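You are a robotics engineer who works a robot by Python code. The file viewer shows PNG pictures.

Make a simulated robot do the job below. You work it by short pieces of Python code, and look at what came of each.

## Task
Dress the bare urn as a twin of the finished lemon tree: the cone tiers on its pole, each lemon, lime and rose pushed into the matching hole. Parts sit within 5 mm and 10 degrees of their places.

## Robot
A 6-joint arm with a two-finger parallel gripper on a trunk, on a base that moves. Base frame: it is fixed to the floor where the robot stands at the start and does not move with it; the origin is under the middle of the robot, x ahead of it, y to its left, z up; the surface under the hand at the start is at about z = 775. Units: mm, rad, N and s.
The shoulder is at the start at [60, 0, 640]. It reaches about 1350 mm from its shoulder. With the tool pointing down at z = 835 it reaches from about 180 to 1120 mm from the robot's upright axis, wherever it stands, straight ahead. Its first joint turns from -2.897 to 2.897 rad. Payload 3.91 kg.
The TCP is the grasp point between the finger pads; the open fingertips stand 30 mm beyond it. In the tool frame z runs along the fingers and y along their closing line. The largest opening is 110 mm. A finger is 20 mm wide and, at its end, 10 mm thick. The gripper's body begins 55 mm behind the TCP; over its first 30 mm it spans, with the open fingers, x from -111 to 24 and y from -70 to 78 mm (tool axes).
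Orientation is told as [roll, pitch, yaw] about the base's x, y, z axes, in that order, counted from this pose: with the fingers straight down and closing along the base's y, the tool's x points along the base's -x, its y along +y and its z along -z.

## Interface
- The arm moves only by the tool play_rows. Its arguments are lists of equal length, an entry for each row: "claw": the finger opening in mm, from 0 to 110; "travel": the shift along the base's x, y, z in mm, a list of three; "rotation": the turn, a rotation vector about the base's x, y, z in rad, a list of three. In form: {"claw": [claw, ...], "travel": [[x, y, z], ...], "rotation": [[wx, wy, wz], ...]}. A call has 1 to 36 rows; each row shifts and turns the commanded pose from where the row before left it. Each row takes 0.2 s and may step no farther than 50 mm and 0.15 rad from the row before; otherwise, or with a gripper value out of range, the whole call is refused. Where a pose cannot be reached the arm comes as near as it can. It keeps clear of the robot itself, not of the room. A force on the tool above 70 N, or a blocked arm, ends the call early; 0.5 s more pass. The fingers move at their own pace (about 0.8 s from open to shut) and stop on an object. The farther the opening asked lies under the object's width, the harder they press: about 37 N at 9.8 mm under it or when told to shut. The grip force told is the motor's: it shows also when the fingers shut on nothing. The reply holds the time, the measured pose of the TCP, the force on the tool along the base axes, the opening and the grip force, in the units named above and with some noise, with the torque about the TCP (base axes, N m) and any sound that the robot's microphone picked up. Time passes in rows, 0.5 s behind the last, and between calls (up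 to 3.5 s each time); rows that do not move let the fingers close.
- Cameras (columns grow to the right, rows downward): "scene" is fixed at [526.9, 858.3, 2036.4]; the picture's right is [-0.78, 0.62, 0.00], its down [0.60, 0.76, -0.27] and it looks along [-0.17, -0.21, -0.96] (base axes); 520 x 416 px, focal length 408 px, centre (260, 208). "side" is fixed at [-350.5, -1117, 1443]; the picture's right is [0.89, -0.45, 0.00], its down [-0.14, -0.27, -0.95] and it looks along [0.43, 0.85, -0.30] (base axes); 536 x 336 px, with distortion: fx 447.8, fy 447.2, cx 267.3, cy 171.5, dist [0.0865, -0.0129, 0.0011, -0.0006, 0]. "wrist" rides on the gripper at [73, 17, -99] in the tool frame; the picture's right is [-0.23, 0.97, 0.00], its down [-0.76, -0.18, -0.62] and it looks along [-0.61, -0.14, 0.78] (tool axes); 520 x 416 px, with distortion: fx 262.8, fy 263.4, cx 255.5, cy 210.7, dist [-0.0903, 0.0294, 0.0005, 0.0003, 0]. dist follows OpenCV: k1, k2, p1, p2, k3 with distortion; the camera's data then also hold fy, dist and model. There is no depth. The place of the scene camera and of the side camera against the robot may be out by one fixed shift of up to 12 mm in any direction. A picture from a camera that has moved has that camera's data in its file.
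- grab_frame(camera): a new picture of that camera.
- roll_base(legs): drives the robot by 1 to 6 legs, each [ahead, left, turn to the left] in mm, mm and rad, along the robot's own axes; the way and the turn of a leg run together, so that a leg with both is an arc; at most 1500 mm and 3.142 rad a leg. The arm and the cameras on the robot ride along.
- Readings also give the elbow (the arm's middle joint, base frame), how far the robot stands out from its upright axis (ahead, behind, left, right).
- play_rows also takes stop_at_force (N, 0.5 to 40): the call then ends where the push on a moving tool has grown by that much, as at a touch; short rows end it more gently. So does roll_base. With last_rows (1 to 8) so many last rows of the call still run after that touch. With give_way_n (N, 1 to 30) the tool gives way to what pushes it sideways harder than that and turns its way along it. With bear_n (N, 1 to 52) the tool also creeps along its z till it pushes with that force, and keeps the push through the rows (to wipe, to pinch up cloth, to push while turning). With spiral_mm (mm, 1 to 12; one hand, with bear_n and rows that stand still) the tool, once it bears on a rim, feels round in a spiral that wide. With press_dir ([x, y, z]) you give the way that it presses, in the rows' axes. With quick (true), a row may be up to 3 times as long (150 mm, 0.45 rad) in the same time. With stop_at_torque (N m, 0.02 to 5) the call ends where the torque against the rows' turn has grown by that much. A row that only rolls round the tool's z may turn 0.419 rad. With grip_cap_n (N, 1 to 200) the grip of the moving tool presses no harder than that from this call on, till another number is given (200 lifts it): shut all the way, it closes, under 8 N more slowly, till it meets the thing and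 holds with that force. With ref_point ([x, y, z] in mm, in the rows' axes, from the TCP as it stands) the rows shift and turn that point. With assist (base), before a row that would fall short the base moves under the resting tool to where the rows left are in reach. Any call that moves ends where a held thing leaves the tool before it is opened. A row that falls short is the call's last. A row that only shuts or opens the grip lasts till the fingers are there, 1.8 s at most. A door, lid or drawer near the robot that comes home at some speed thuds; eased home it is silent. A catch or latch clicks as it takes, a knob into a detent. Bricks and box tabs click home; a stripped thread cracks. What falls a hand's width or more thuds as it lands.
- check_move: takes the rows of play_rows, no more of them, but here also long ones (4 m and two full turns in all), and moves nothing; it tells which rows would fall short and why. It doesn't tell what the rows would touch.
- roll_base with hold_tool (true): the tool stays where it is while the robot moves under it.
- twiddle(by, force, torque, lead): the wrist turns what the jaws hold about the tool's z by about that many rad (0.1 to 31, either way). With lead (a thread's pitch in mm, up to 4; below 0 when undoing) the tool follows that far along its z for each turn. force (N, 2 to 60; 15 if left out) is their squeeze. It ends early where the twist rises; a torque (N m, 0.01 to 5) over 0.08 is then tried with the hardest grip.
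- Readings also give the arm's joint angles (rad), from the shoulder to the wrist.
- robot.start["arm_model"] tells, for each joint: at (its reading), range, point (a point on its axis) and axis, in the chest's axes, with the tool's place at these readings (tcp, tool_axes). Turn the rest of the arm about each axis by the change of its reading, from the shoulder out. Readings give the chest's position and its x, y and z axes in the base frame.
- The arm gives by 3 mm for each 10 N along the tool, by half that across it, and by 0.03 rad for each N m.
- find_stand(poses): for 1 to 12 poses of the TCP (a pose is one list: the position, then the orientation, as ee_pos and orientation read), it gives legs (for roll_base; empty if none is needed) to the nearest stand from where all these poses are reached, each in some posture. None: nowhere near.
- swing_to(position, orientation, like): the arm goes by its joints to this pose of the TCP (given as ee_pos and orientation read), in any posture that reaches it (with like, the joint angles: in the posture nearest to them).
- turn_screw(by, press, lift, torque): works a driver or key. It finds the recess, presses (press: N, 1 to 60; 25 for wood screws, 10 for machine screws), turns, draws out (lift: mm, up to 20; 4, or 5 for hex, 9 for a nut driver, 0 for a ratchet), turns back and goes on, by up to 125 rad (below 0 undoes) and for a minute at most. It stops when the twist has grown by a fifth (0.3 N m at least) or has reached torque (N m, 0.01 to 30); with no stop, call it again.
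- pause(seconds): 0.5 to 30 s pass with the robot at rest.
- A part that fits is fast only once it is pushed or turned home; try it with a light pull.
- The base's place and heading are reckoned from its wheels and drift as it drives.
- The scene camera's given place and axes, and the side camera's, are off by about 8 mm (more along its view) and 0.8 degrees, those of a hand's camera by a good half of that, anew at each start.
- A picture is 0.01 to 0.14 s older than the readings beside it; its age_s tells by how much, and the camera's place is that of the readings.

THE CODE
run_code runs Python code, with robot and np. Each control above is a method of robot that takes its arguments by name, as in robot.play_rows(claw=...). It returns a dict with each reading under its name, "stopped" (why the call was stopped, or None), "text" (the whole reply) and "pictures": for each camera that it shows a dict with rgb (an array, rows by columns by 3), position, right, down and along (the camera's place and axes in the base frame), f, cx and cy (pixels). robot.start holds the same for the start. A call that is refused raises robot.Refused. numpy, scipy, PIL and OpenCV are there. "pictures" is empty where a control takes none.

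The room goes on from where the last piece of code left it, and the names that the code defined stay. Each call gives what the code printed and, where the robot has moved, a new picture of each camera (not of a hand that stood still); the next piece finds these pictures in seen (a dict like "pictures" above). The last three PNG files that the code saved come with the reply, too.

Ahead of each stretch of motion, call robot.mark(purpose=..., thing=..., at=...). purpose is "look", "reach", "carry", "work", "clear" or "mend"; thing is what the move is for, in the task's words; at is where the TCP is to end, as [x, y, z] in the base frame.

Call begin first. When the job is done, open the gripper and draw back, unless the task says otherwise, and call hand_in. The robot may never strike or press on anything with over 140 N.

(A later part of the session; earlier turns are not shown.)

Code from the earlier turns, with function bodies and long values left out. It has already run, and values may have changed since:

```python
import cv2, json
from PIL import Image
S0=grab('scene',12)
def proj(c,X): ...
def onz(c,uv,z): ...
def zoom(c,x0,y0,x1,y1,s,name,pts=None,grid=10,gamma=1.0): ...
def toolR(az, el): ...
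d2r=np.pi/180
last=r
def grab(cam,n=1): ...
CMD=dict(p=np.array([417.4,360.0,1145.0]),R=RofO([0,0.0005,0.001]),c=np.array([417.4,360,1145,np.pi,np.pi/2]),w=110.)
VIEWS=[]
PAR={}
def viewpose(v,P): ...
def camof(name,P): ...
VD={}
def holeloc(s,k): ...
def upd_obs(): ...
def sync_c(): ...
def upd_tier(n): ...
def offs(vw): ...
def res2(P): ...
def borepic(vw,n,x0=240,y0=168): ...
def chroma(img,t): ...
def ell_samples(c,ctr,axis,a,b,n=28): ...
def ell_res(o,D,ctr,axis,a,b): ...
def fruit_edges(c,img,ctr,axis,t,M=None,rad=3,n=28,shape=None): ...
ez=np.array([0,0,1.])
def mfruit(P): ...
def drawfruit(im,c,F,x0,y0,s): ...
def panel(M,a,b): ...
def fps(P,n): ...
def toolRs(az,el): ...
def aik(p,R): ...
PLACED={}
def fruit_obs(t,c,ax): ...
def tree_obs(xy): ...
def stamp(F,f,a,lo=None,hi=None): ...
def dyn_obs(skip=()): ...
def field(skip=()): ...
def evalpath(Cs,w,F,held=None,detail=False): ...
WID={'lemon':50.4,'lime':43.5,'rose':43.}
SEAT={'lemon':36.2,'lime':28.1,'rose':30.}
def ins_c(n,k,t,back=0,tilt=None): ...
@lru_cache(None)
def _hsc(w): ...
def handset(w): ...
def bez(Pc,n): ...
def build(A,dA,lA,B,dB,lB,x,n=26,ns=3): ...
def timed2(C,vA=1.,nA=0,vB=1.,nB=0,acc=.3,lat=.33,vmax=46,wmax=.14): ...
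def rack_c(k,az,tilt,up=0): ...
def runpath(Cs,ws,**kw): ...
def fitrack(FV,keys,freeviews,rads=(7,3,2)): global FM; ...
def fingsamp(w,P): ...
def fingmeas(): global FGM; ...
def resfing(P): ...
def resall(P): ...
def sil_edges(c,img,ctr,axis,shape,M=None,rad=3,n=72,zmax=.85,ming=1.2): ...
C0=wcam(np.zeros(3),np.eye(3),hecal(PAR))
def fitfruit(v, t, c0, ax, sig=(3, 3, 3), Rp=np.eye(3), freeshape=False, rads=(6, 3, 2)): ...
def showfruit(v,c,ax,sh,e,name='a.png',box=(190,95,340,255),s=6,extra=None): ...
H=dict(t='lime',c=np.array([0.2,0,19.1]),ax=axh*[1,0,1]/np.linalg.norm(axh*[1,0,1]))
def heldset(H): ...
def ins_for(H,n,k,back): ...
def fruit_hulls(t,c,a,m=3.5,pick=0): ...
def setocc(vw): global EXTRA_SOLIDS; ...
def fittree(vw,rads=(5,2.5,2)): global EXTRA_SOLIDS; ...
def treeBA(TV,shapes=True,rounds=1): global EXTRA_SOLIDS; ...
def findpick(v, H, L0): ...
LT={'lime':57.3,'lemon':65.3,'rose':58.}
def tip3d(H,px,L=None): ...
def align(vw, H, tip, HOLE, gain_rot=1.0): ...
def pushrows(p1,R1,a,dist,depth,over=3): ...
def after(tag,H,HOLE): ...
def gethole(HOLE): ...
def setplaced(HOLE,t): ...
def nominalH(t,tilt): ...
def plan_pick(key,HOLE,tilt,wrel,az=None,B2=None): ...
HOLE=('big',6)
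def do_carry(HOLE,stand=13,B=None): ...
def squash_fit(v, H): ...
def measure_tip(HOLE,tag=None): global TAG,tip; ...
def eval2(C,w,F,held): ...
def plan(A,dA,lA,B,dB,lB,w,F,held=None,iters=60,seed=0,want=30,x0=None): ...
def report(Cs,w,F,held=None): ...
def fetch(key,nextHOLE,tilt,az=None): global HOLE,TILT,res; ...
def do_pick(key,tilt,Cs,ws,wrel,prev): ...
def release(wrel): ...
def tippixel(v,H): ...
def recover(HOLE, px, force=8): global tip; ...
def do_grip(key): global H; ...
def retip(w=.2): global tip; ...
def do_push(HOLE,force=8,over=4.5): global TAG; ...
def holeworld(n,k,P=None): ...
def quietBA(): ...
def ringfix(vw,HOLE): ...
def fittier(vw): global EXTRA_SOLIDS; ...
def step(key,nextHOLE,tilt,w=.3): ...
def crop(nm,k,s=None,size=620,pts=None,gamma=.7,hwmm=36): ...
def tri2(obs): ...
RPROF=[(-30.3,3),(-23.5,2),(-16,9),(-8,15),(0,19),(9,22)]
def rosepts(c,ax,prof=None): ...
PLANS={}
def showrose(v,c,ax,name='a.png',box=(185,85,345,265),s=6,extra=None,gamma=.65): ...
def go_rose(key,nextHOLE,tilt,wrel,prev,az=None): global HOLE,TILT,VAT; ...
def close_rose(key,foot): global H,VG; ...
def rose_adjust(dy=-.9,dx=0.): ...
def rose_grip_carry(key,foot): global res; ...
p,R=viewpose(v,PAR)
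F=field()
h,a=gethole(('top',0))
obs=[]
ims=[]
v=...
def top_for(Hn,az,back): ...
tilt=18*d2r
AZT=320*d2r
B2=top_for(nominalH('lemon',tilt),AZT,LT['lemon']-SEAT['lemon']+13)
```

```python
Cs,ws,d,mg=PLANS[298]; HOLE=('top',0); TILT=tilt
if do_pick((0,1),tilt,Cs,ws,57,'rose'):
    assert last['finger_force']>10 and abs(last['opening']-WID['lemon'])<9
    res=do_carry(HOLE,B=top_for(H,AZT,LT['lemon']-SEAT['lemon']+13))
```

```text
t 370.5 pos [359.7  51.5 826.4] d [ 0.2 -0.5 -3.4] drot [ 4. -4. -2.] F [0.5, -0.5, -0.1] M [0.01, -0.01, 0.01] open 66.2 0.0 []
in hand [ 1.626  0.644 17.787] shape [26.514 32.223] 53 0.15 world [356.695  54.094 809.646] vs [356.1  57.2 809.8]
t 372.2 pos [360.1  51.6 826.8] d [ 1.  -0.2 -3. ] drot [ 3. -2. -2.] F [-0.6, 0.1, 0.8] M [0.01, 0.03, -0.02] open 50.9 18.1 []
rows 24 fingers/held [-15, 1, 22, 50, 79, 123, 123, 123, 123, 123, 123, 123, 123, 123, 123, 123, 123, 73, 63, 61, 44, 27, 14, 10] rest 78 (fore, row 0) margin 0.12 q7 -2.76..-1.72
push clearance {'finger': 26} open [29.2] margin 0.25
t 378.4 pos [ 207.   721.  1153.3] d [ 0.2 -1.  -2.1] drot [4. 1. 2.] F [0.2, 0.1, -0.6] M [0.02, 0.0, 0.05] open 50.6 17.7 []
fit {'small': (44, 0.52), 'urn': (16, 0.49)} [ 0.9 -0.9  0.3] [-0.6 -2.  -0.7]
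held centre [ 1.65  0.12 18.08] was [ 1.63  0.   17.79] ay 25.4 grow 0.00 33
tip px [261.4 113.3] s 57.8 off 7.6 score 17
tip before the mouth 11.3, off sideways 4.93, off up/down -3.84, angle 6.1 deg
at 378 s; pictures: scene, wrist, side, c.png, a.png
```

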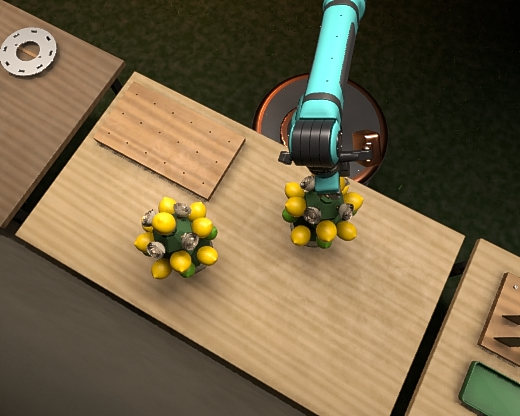

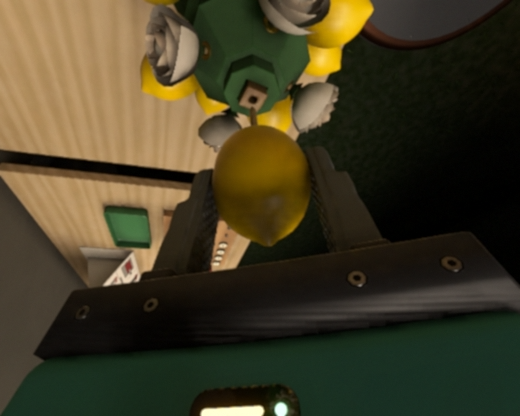

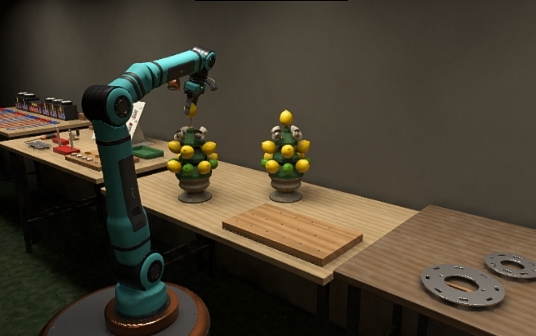

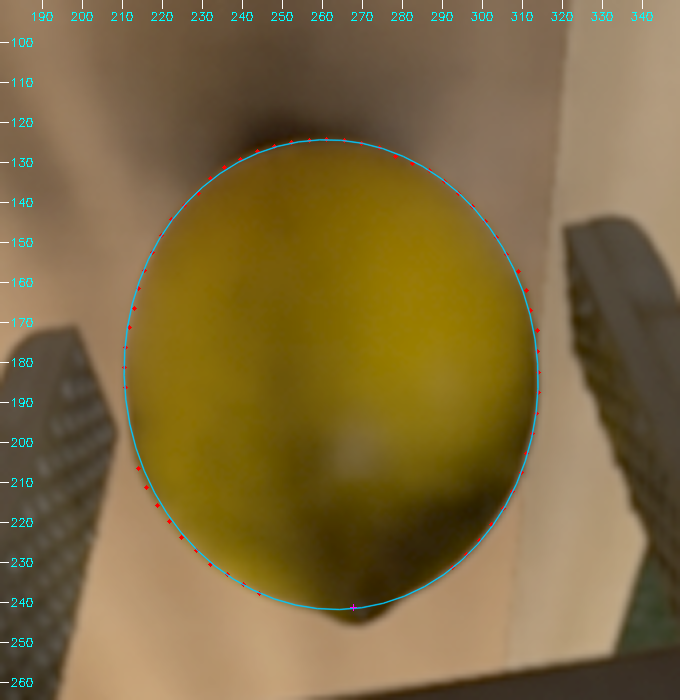

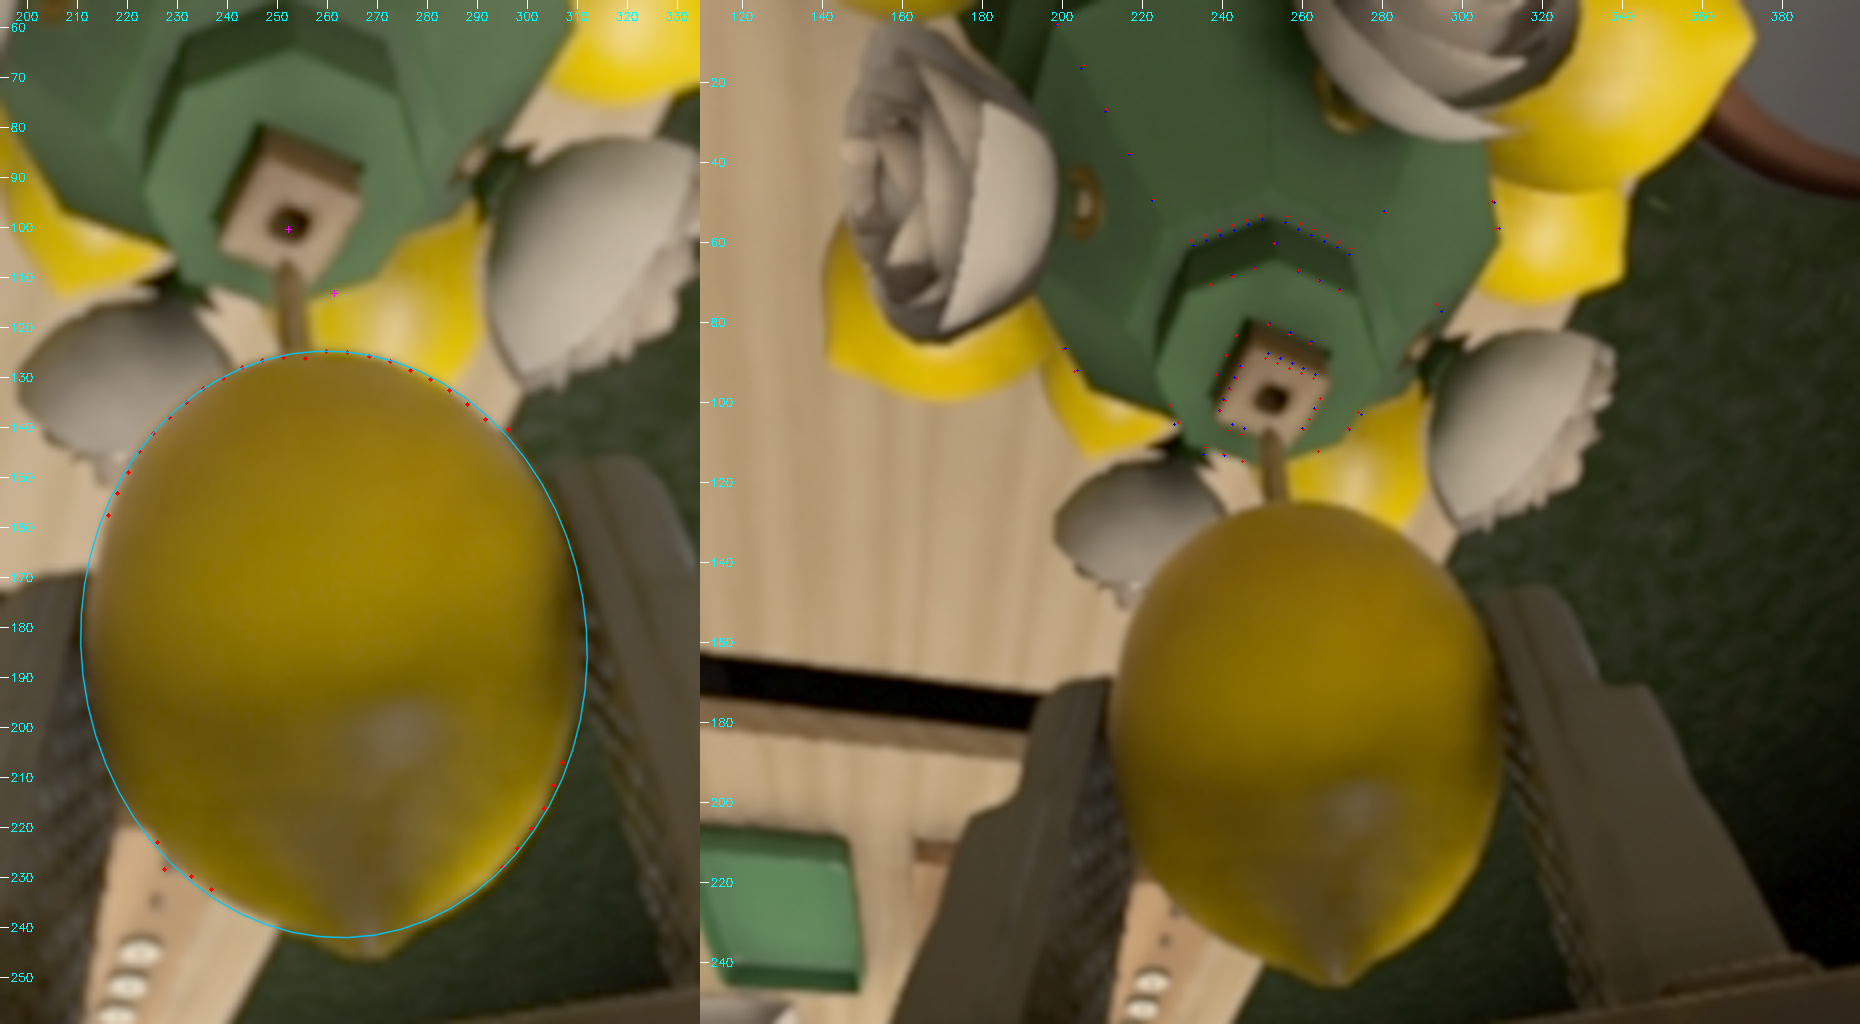

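```python
fittier(TAG); v=VD[TAG]; c=camof(TAG,PAR); h,a=gethole(HOLE); uv=proj(c,h[None])[0]
def holepx(v,uv,hw=7):
    g=cv2.resize(v['f32'].sum(2),None,fx=4,fy=4,interpolation=cv2.INTER_CUBIC); x0,y0=int((uv[0]-hw)*4),int((uv[1]-hw)*4); G=g[y0:y0+8*hw,x0:x0+8*hw]
    hi=np.percentile(G,75); lo=np.percentile(G,4); n_,lab=cv2.connectedComponents((G<(hi+lo)/2).astype(np.uint8)); yy,xx=np.nonzero(lab==lab[4*hw,4*hw]); return (np.array([xx.mean()+x0,yy.mean()+y0])+.5)/4-.5
hp=holepx(v,uv); print(uv,hp,onz(c,hp[None],h[2])[0]-h)
Lg=H['tipax']+H['c']@H['ax']; print('L',Lg,'expected tip px',proj(C0,(H['c']-H['ax']*Lg)[None]))
zoom(v,232,84,274,130,22,'a.png',grid=2,gamma=.7,pts=np.array([uv,hp,(252,106.6)]))
```

```text
{'small': (38, 0.6), 'urn': (16, 0.14)} [[0.0, 0.0, 0.0, 0.0, 0.0, 0.0], [-0.581, 0.742, 0.097, -0.006, -0.002, 0.011]]
[252.474  99.171] [252.646  99.221] [-0.122 -0.038  0.   ]
L 63.88234589012764 expected tip px [[253.208 108.535]]
at 378 s; pictures: a.png
```

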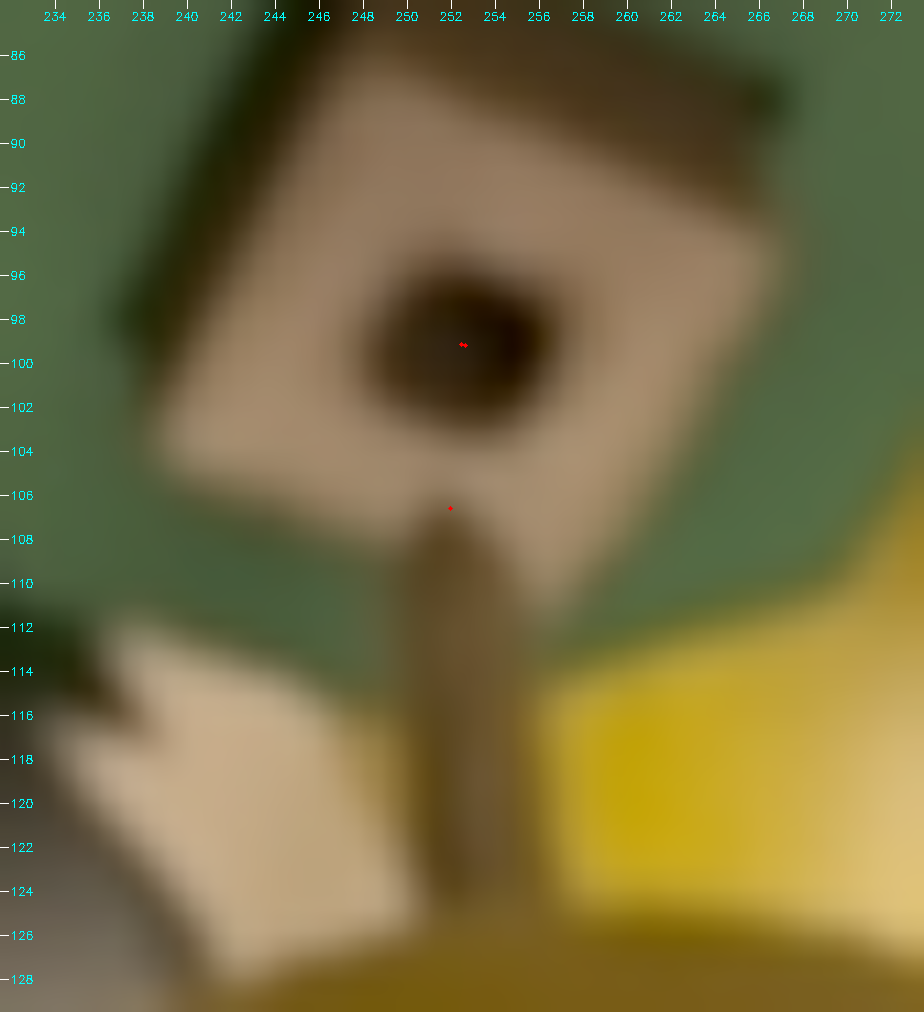

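```python
tip=tip3d(H,np.array([251.95,107.0]),64.4)
dd,st=do_push(HOLE); print(dd,st)
```

```text
tip before the mouth 10.9, off sideways -0.67, off up/down 1.45, angle 1.1 deg
fit {'small': (45, 0.67), 'urn': (15, 0.21)} [ 0.7 -0.9  0.4] [-0.8 -1.3 -0.2]
tip before the mouth 4.8, off sideways 0.85, off up/down 0.06, angle 0.0 deg
STOP: stopped in row 10: the force on the tool changed by as much as was asked; the commanded pose now lies on the row's line, as far along as the tool got
t 382.2 pos [ 206.9  721.7 1113.8] d [-0.2 -1.5  0. ] drot [-0.  3. -0.] F [-1.1, -2.0, -1.8] M [-0.11, 0.02, 0.02] open 50.2 17.2 ["stopped in row 10: the force on the tool changed by as much as was asked; the commanded pose now lies on the row's line, as far along as the tool got"]
fit {'small': (39, 0.64)} [0.2 0.3 0.3] [1.8 1.  0.2]
centre from mouth 35.9 (seat 35.4), sideways 0.29, up -0.32 force along axis -1.8
tip depth 28.5
35.89804384951094 True
at 382 s; pictures: scene, wrist, side, b.png
```

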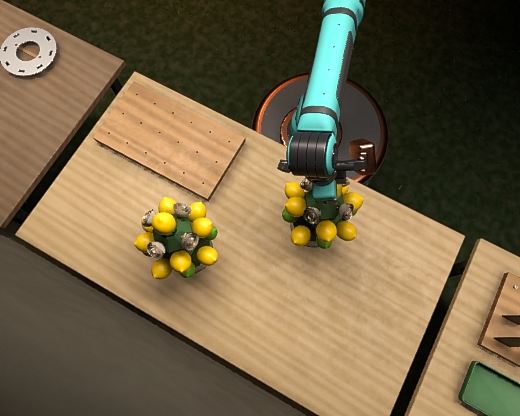

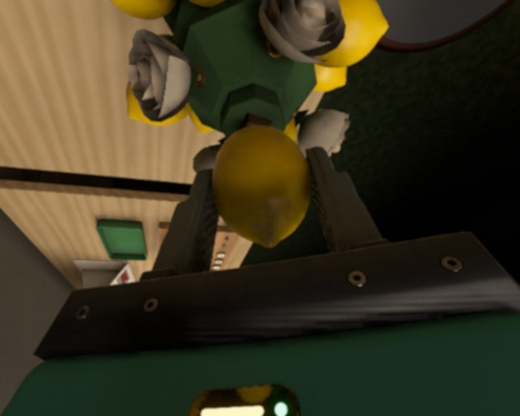

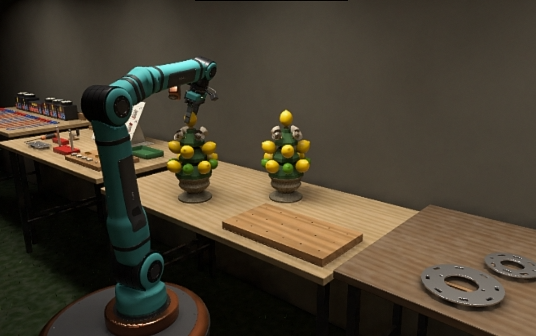

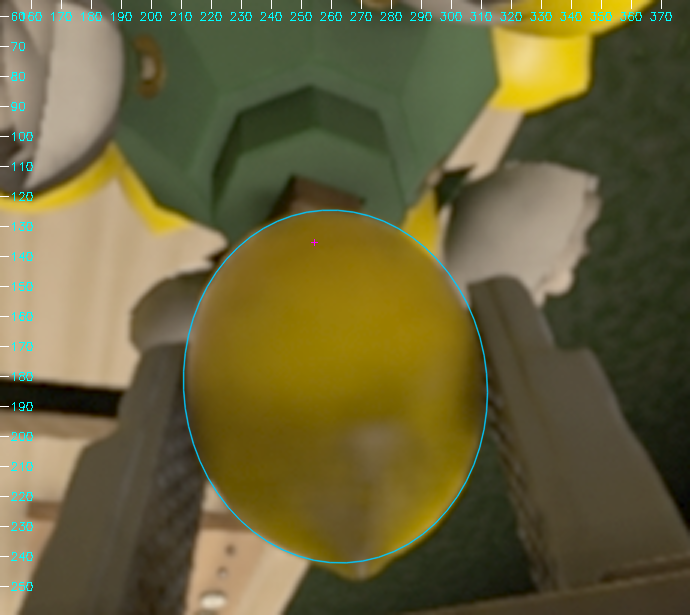

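```python
setplaced(HOLE,'lemon'); F=field(); A=CMD['c'].copy(); dA=-CMD['R'][:,2]
B=np.r_[70,650,1215,A[3],A[4]]; dB=np.array([.87,.48,-.1]); dB/=np.linalg.norm(dB)
c,x=plan(A,dA,40,B,dB,20,66,F); Cs=timed2(build(A,dA,40,B,dB,20,x,300,20),.45,20,.5,20); d,mg=report(Cs,66,F); d0=evalpath(Cs[:4],61,F)[0]; print(d0.round(1)); print(Cs[:,:3].round())
assert np.r_[d0,d[4:]][1:].min()>2 and mg.min()>.03
robot.mark(purpose='clear',thing='lemon',at=[float(x) for x in B[:3]])
release(61); r=runpath(Cs,np.interp(np.arange(len(Cs)),[2,len(Cs)-1],[61,75]))
gs=grab('side',24); gc=grab('scene',24)
zoom(gs['rgb'],155,100,325,210,8,'a.png',gamma=.8); zoom(gc['rgb'],120,155,380,290,6,'b.png',gamma=.8)
```

```text
rows 11 fingers/held [6, 6, 15, 27, 32, 43, 64, 83, 150, 150, 150] rest 45 (body, row 0) margin 0.12 q7 -1.75..-1.59
[ 3.8  4.2 13.5 26.2]
[[ 209.  722. 1121.]
 [ 214.  718. 1138.]
 [ 218.  714. 1157.]
 [ 213.  707. 1178.]
 [ 195.  700. 1195.]
 [ 161.  688. 1206.]
 [ 129.  676. 1211.]
 [ 103.  666. 1212.]
 [  85.  658. 1213.]
 [  74.  652. 1215.]
 [  70.  650. 1215.]]
t 386.1 pos [  69.8  648.6 1215.7] d [-0.2 -1.4  0.7] drot [-1. -1. -2.] F [0.3, 0.0, 0.2] M [-0.01, -0.04, 0.0] open 75.4 0.0 []
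at 386 s; pictures: scene, wrist, side, a.png, b.png
```

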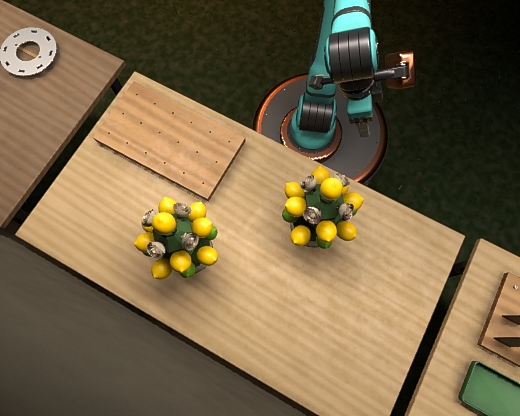

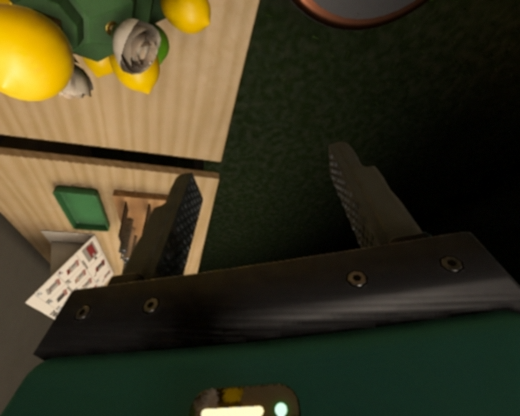

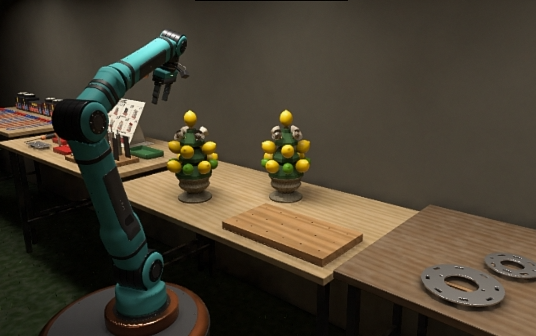

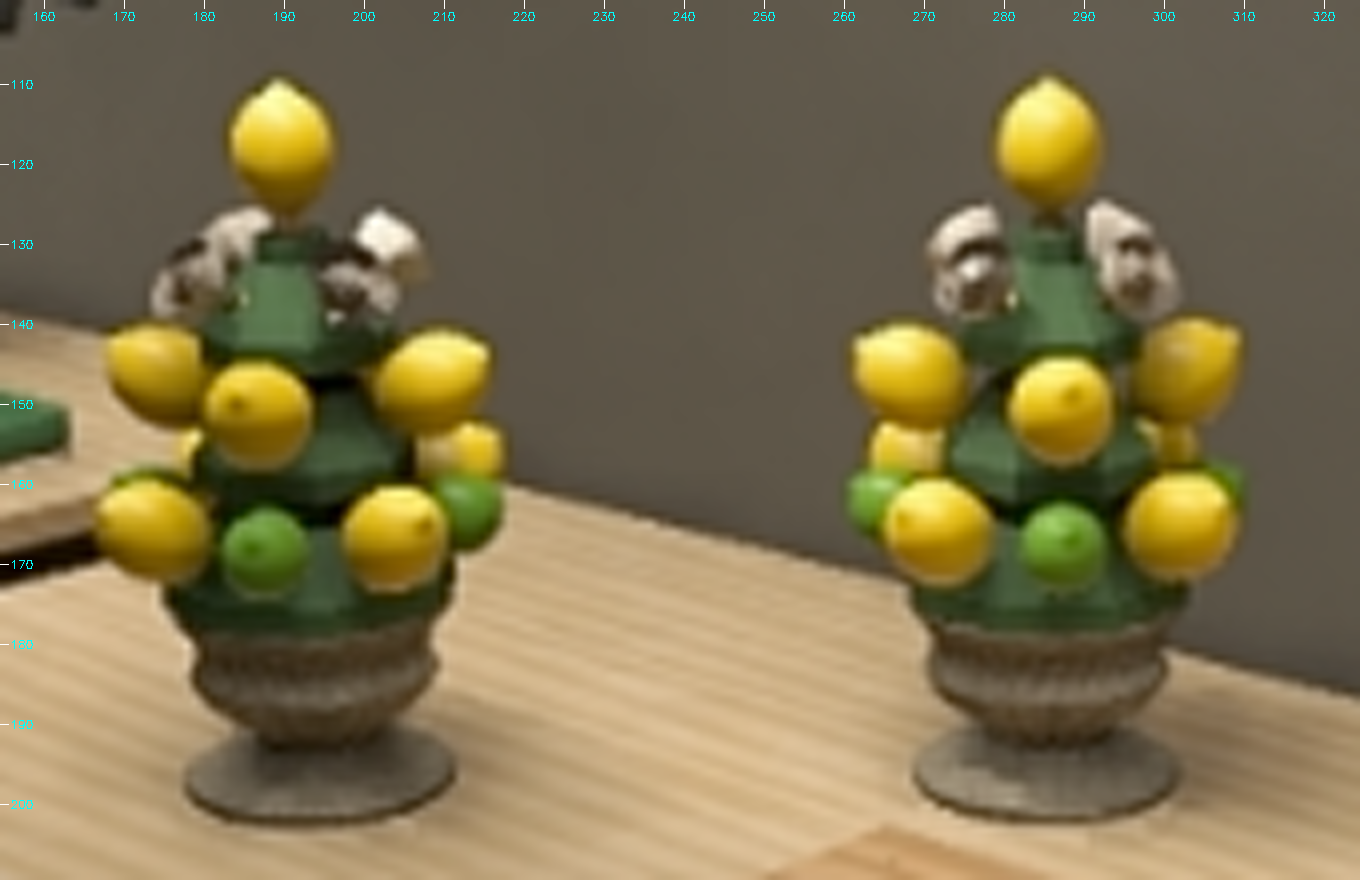

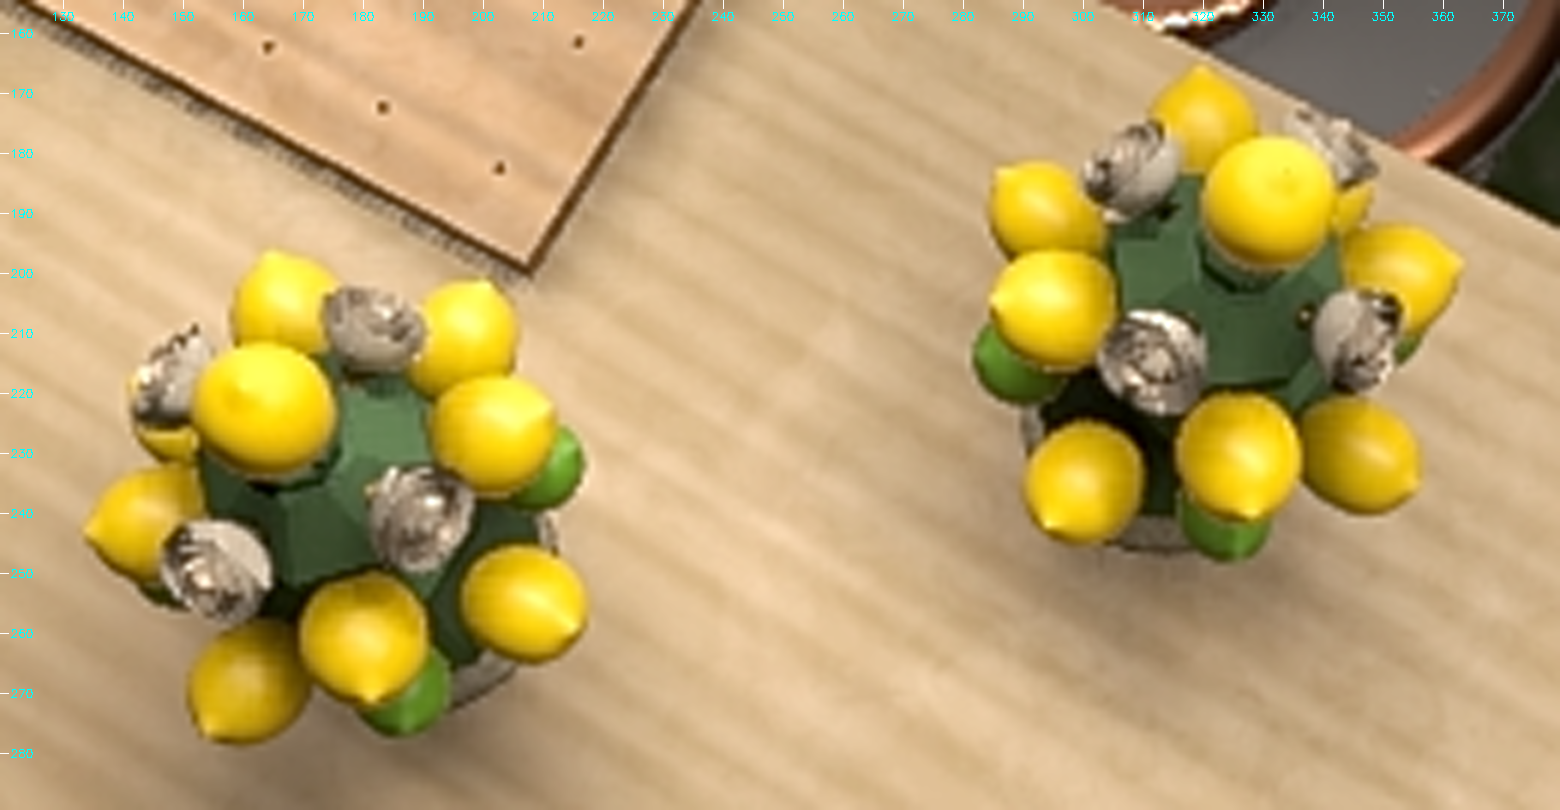

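```python
print({k:np.round(v,3) for k,v in PAR.items() if not k.startswith('v_') and np.size(v)<12})
print(len(PLACED),{k:v[0] for k,v in PLACED.items()})
```

```text
{'he': array([ 1.177, -3.839, -1.442,  0.001,  0.003, -0.006]), 'scene': array([ 0.515, 11.328, -8.392, -0.012,  0.   , -0.005]), 'side': array([ 1.972,  1.873, -7.361,  0.012, -0.001,  0.006]), 'zt': array([740.373]), 'big_s': array([74.76 , 14.951, 49.389, 51.53 , 19.112, 66.889,  8.287, 33.582]), 'mid_s': array([56.828, 16.052, 31.622, 51.149, 18.707, 66.329,  8.377, 33.814]), 'small_s': array([48.686, 16.058, 21.391, 54.486, 18.87 , 66.669,  8.246, 33.993]), 'big_p': array([ 171.199, 1054.617,    0.718]), 'mid_p': array([480.035, 803.062,   0.538]), 'small_p': array([ 378.71 , 1135.414,    1.583]), 'urn': array([ 203.727,  724.552,  848.467,   77.041,   61.929, 1060.719,    7.914,    0.214,   75.472,  742.424]), 'ring': array([6.307, 0.349]), 'urn2': array([-0.087,  7.551]), 'big_w': array([203.579, 724.717, 849.587,   0.001,   0.004,   0.248]), 'mid_w': array([203.055, 724.867, 917.271,  -0.004,   0.   ,   0.194]), 'small_w': array([203.073, 725.038, 985.411,  -0.004,   0.003,   0.194]), 'f00': array([385.05 , -12.822, 809.93 ]), 'f01': array([356.066,  57.185, 809.647]), 'f02': array([327.416, 125.783, 809.411]), 'f03': array([303.016, 191.786, 800.   ]), 'f04': array([271.332, 264.502, 810.447]), 'f05': array([244.699, 331.396, 802.211]), 'f10': array([463.475,  19.312, 809.983]), 'f11': array([435.815,  87.924, 801.971]), 'f12': array([408.915, 153.816, 800.   ]), 'f13': array([376.766, 227.127, 810.14 ]), 'f14': array([348.315, 296.906, 811.499]), 'f15': array([321.136, 364.056, 804.267]), 'f21': array([513.129, 120.308, 808.323]), 'f22': array([487.663, 185.455, 800.   ]), 'f23': array([455.768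, 258.784, 808.333]), 'f24': array([429.978, 325.936, 800.   ]), 'f25': array([400.107, 396.565, 803.405]), 'lemon_s': array([26. , 32.6]), 'lime_s': array([21.7, 24.4]), 'mt': array([566.104, 542.456,   0.386]), 'g_bl': array([ 90.976, 904.206]), 'g_bi': array([ 84.556, 899.362]), 'g_ml': array([ 72.863, 971.612]), 'g_top': array([1095.99]), 'fing': array([ 0.437, -0.342, -0.249]), 'w_big1': array([ 170.947, 1054.857,    0.72 ]), 'w_mid1': array([490.25 , 858.025,   0.468])}
17 {('big', 5): 'lime', ('big', 6): 'lemon', ('big', 7): 'lime', ('big', 0): 'lemon', ('big', 1): 'lime', ('big', 2): 'lemon', ('big', 3): 'lime', ('big', 4): 'lemon', ('mid', 3): 'lemon', ('mid', 1): 'lemon', ('mid', 7): 'lemon', ('mid', 5): 'lemon', ('small', 6): 'rose', ('small', 0): 'rose', ('small', 2): 'rose', ('small', 4): 'rose', ('top', 0): 'lemon'}
at 386 s; pictures: none, as the robot has not moved
```

```python
from scipy.spatial import ConvexHull
def parts(x,y,a):
    P=dict(PAR); P['mt']=np.array([x,y,a]); L=mfruit(P)
    hl,_=holeloc(PAR['small_s'],0)
    for k in(0,2,4,6):
        n=np.array([np.cos(a+k*np.pi/4),np.sin(a+k*np.pi/4),0]); ax=n*np.cos(35*d2r)+ez*np.sin(35*d2r)
        L.append(('rose',np.array([x,y,985.2+hl[2]])+n*hl[0]+ax*25.0,ax))
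    return L
def ov(cam,img,box,s,name):
    c=camof(cam,PAR); im=zoom(img,*box,s,None,grid=0,gamma=.8)
    for T in(PAR['mt'],[PAR['urn'][0],PAR['urn'][1],PAR['urn'][7]]):
        for t,x,ax in parts(*T):
            if cam=='side' and (x[:2]-T[:2])@(c['position'][:2]-T[:2])/np.linalg.norm(c['position'][:2]-T[:2])<-35: continue
            if t=='rose': uv=proj(c,np.vstack(rosepts(x,ax,RPROF[1:])+[x+ax*14])); uv=uv[ConvexHull(uv).vertices]
            else: uv=proj(c,ell_samples(c,x,ax,*PAR[t+'_s'],60)[0])
            cv2.polylines(im,[(((uv-box[:2]+.5)*s-.5)*16).astype(np.int32)],True,{'rose':(255,0,255),'lemon':(255,0,0),'lime':(0,200,255)}[t],1,cv2.LINE_AA,4)
    Image.fromarray(im).save(name)
ov('side',gs['rgb'],(158,102,318,185),11,'a.png'); ov('scene',gc['rgb'],(125,158,372,285),7,'b.png')
mine=parts(PAR['urn'][0],PAR['urn'][1],PAR['urn'][7])
for k,(t,c,a) in PLACED.items():
    d=min((np.linalg.norm(c-x),tt) for tt,x,ax in mine); print(k,t,d[1],'%.1f'%d[0],end=' | ')
im0=S0['rgb']; Image.fromarray(cv2.resize(np.hstack([im0,gc['rgb']]),None,fx=1.6,fy=1.6)).save('c.png')
```

```text
('big', 5) lime lime 0.5 | ('big', 6) lemon lemon 0.6 | ('big', 7) lime lime 0.8 | ('big', 0) lemon lemon 1.4 | ('big', 1) lime lime 1.1 | ('big', 2) lemon lemon 1.1 | ('big', 3) lime lime 0.6 | ('big', 4) lemon lemon 0.3 | ('mid', 3) lemon lemon 0.6 | ('mid', 1) lemon lemon 0.4 | ('mid', 7) lemon lemon 1.1 | ('mid', 5) lemon lemon 1.5 | ('small', 6) rose rose 2.6 | ('small', 0) rose rose 2.1 | ('small', 2) rose rose 1.7 | ('small', 4) rose rose 1.8 | ('top', 0) lemon lemon 0.1 |
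at 386 s; pictures: a.png, b.png, c.png
```

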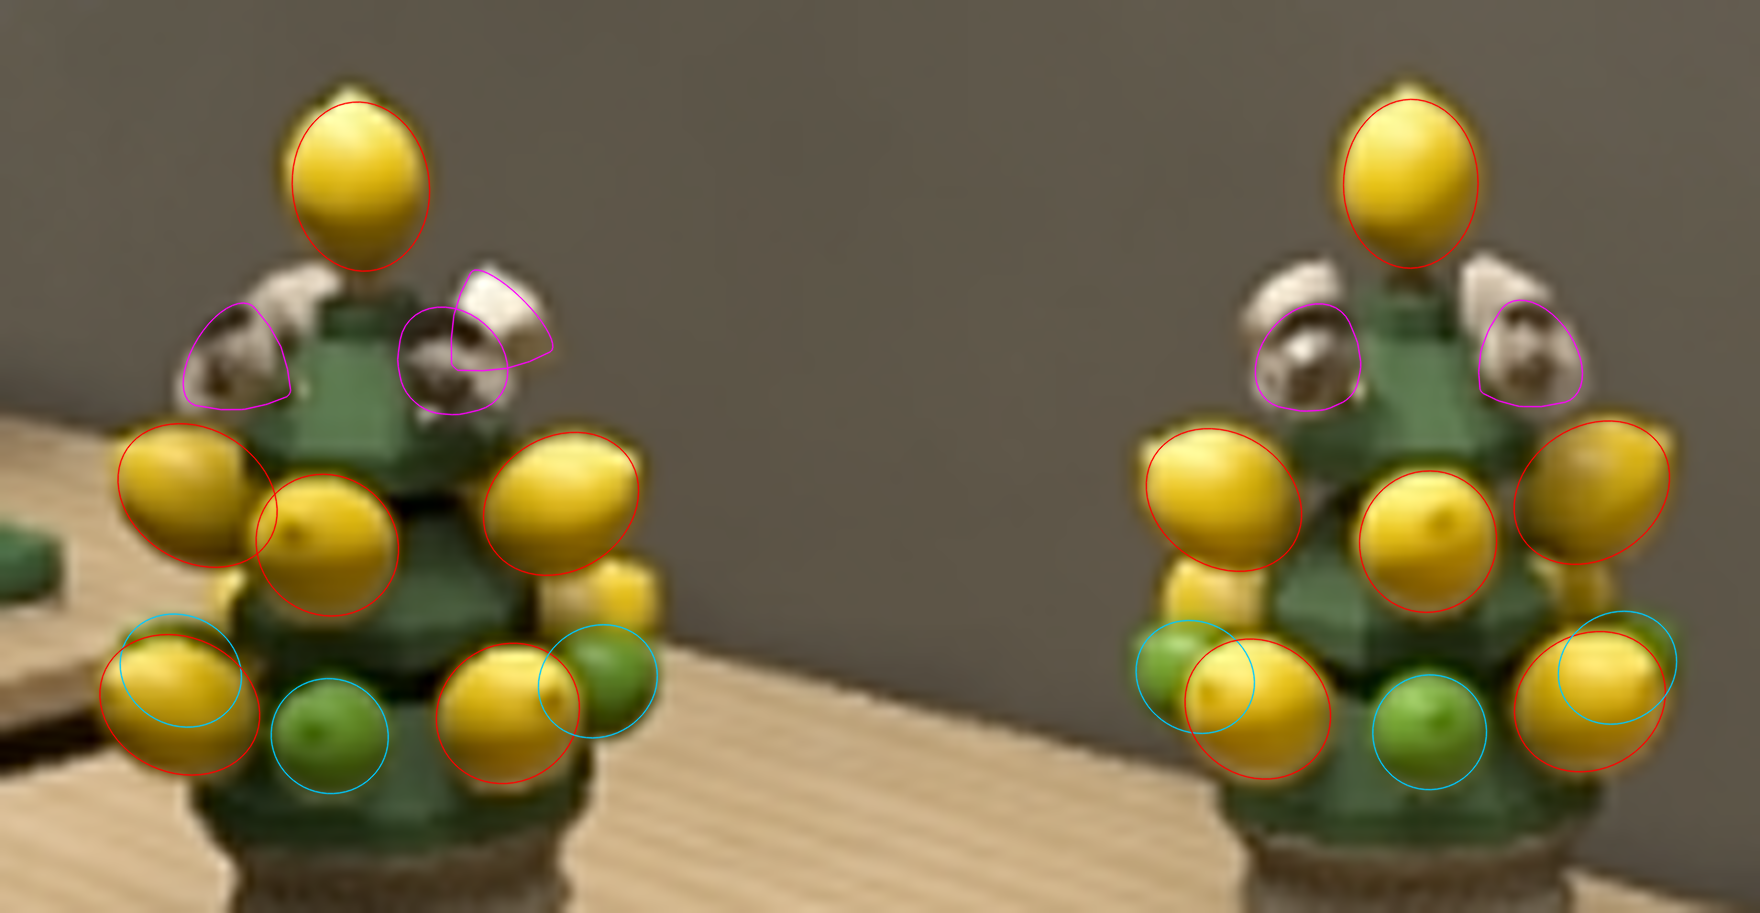

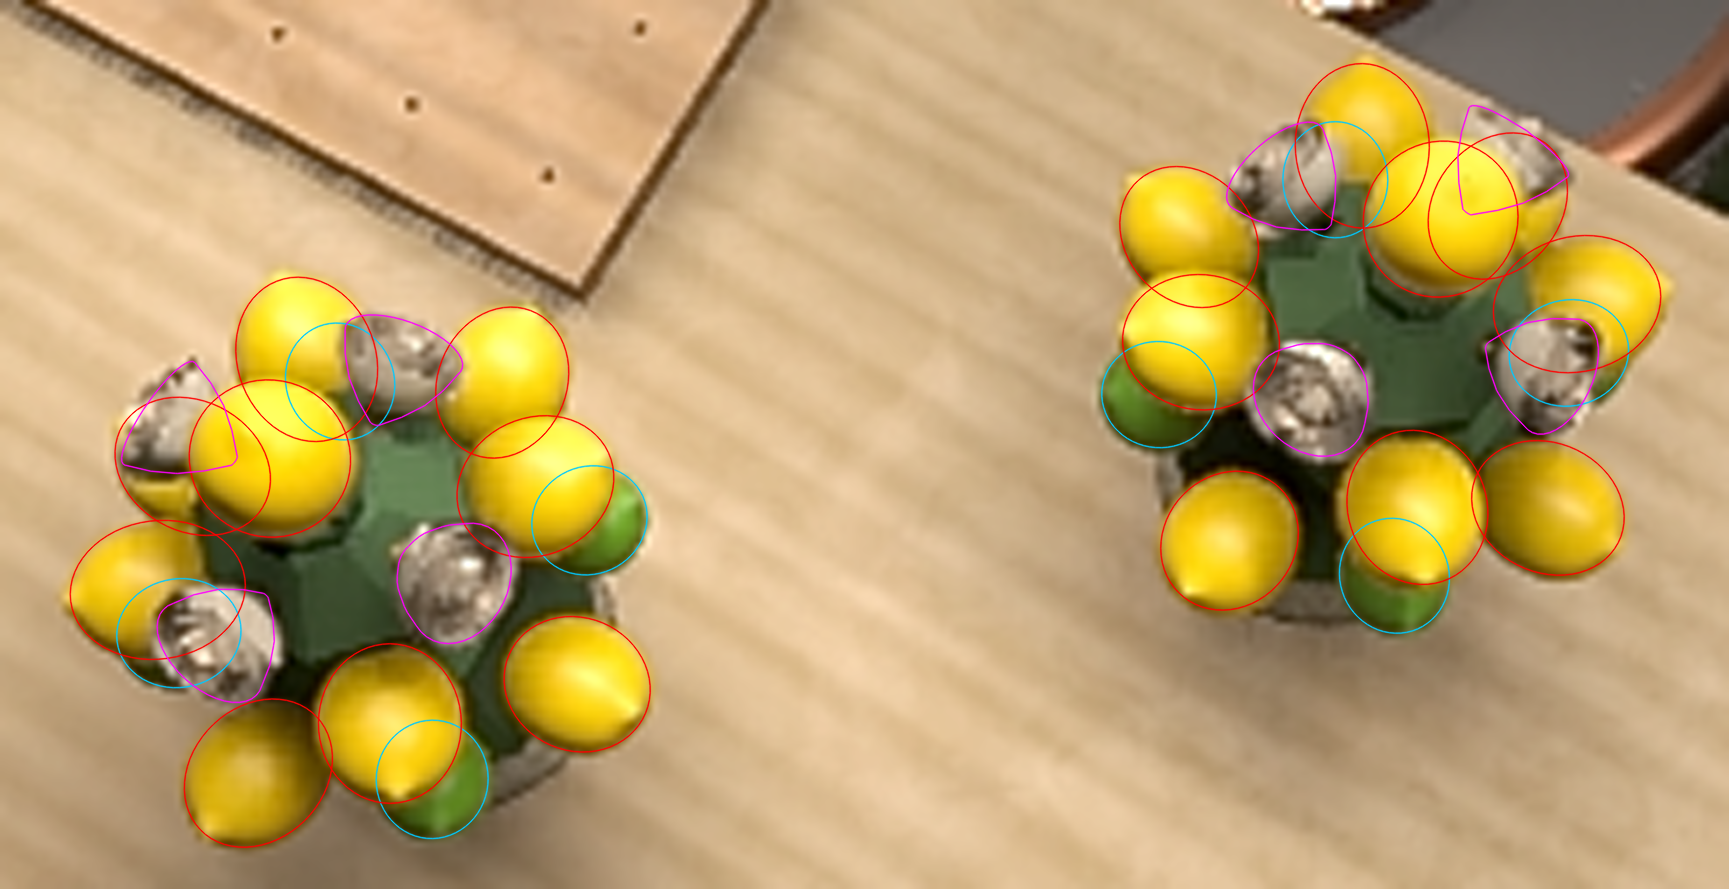

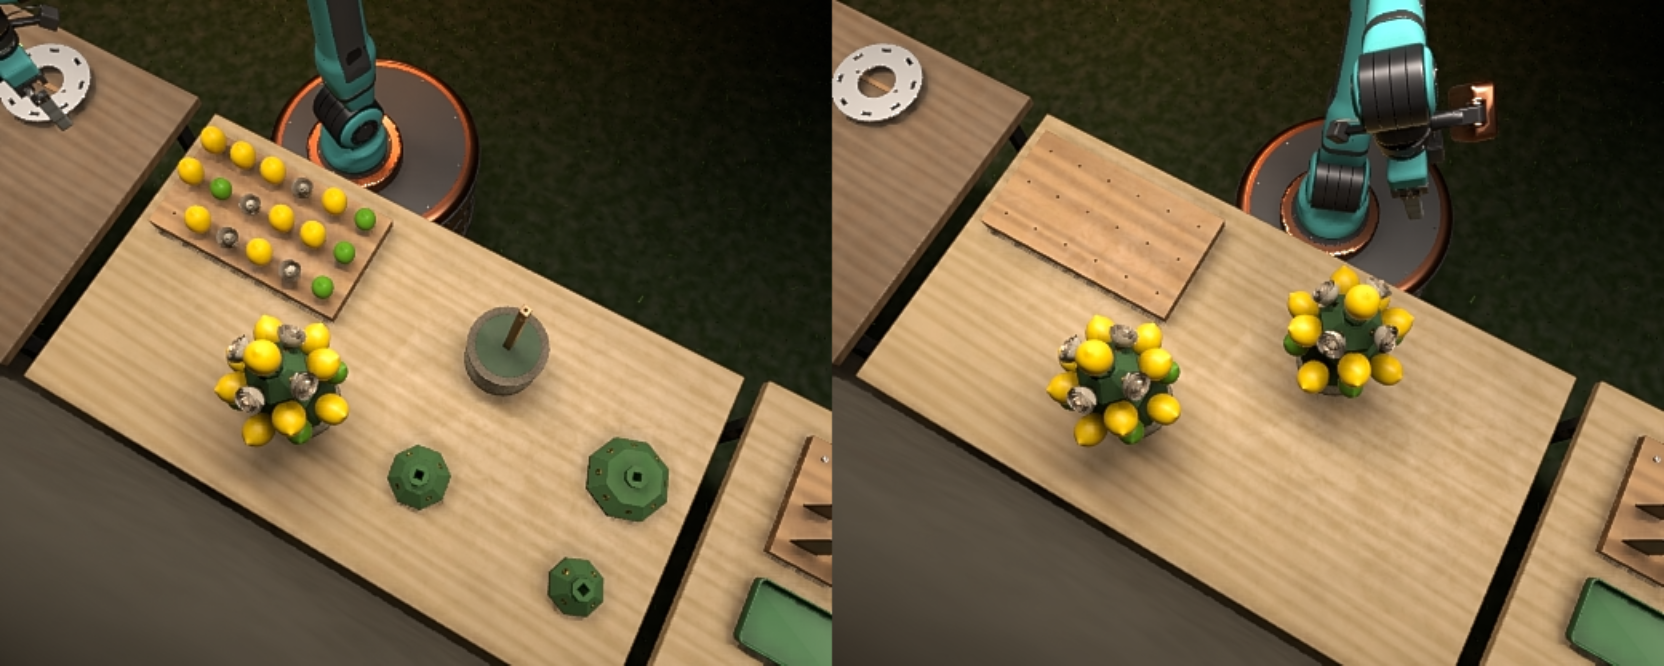

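Request:
hand_in()

```text
Handed in.
```

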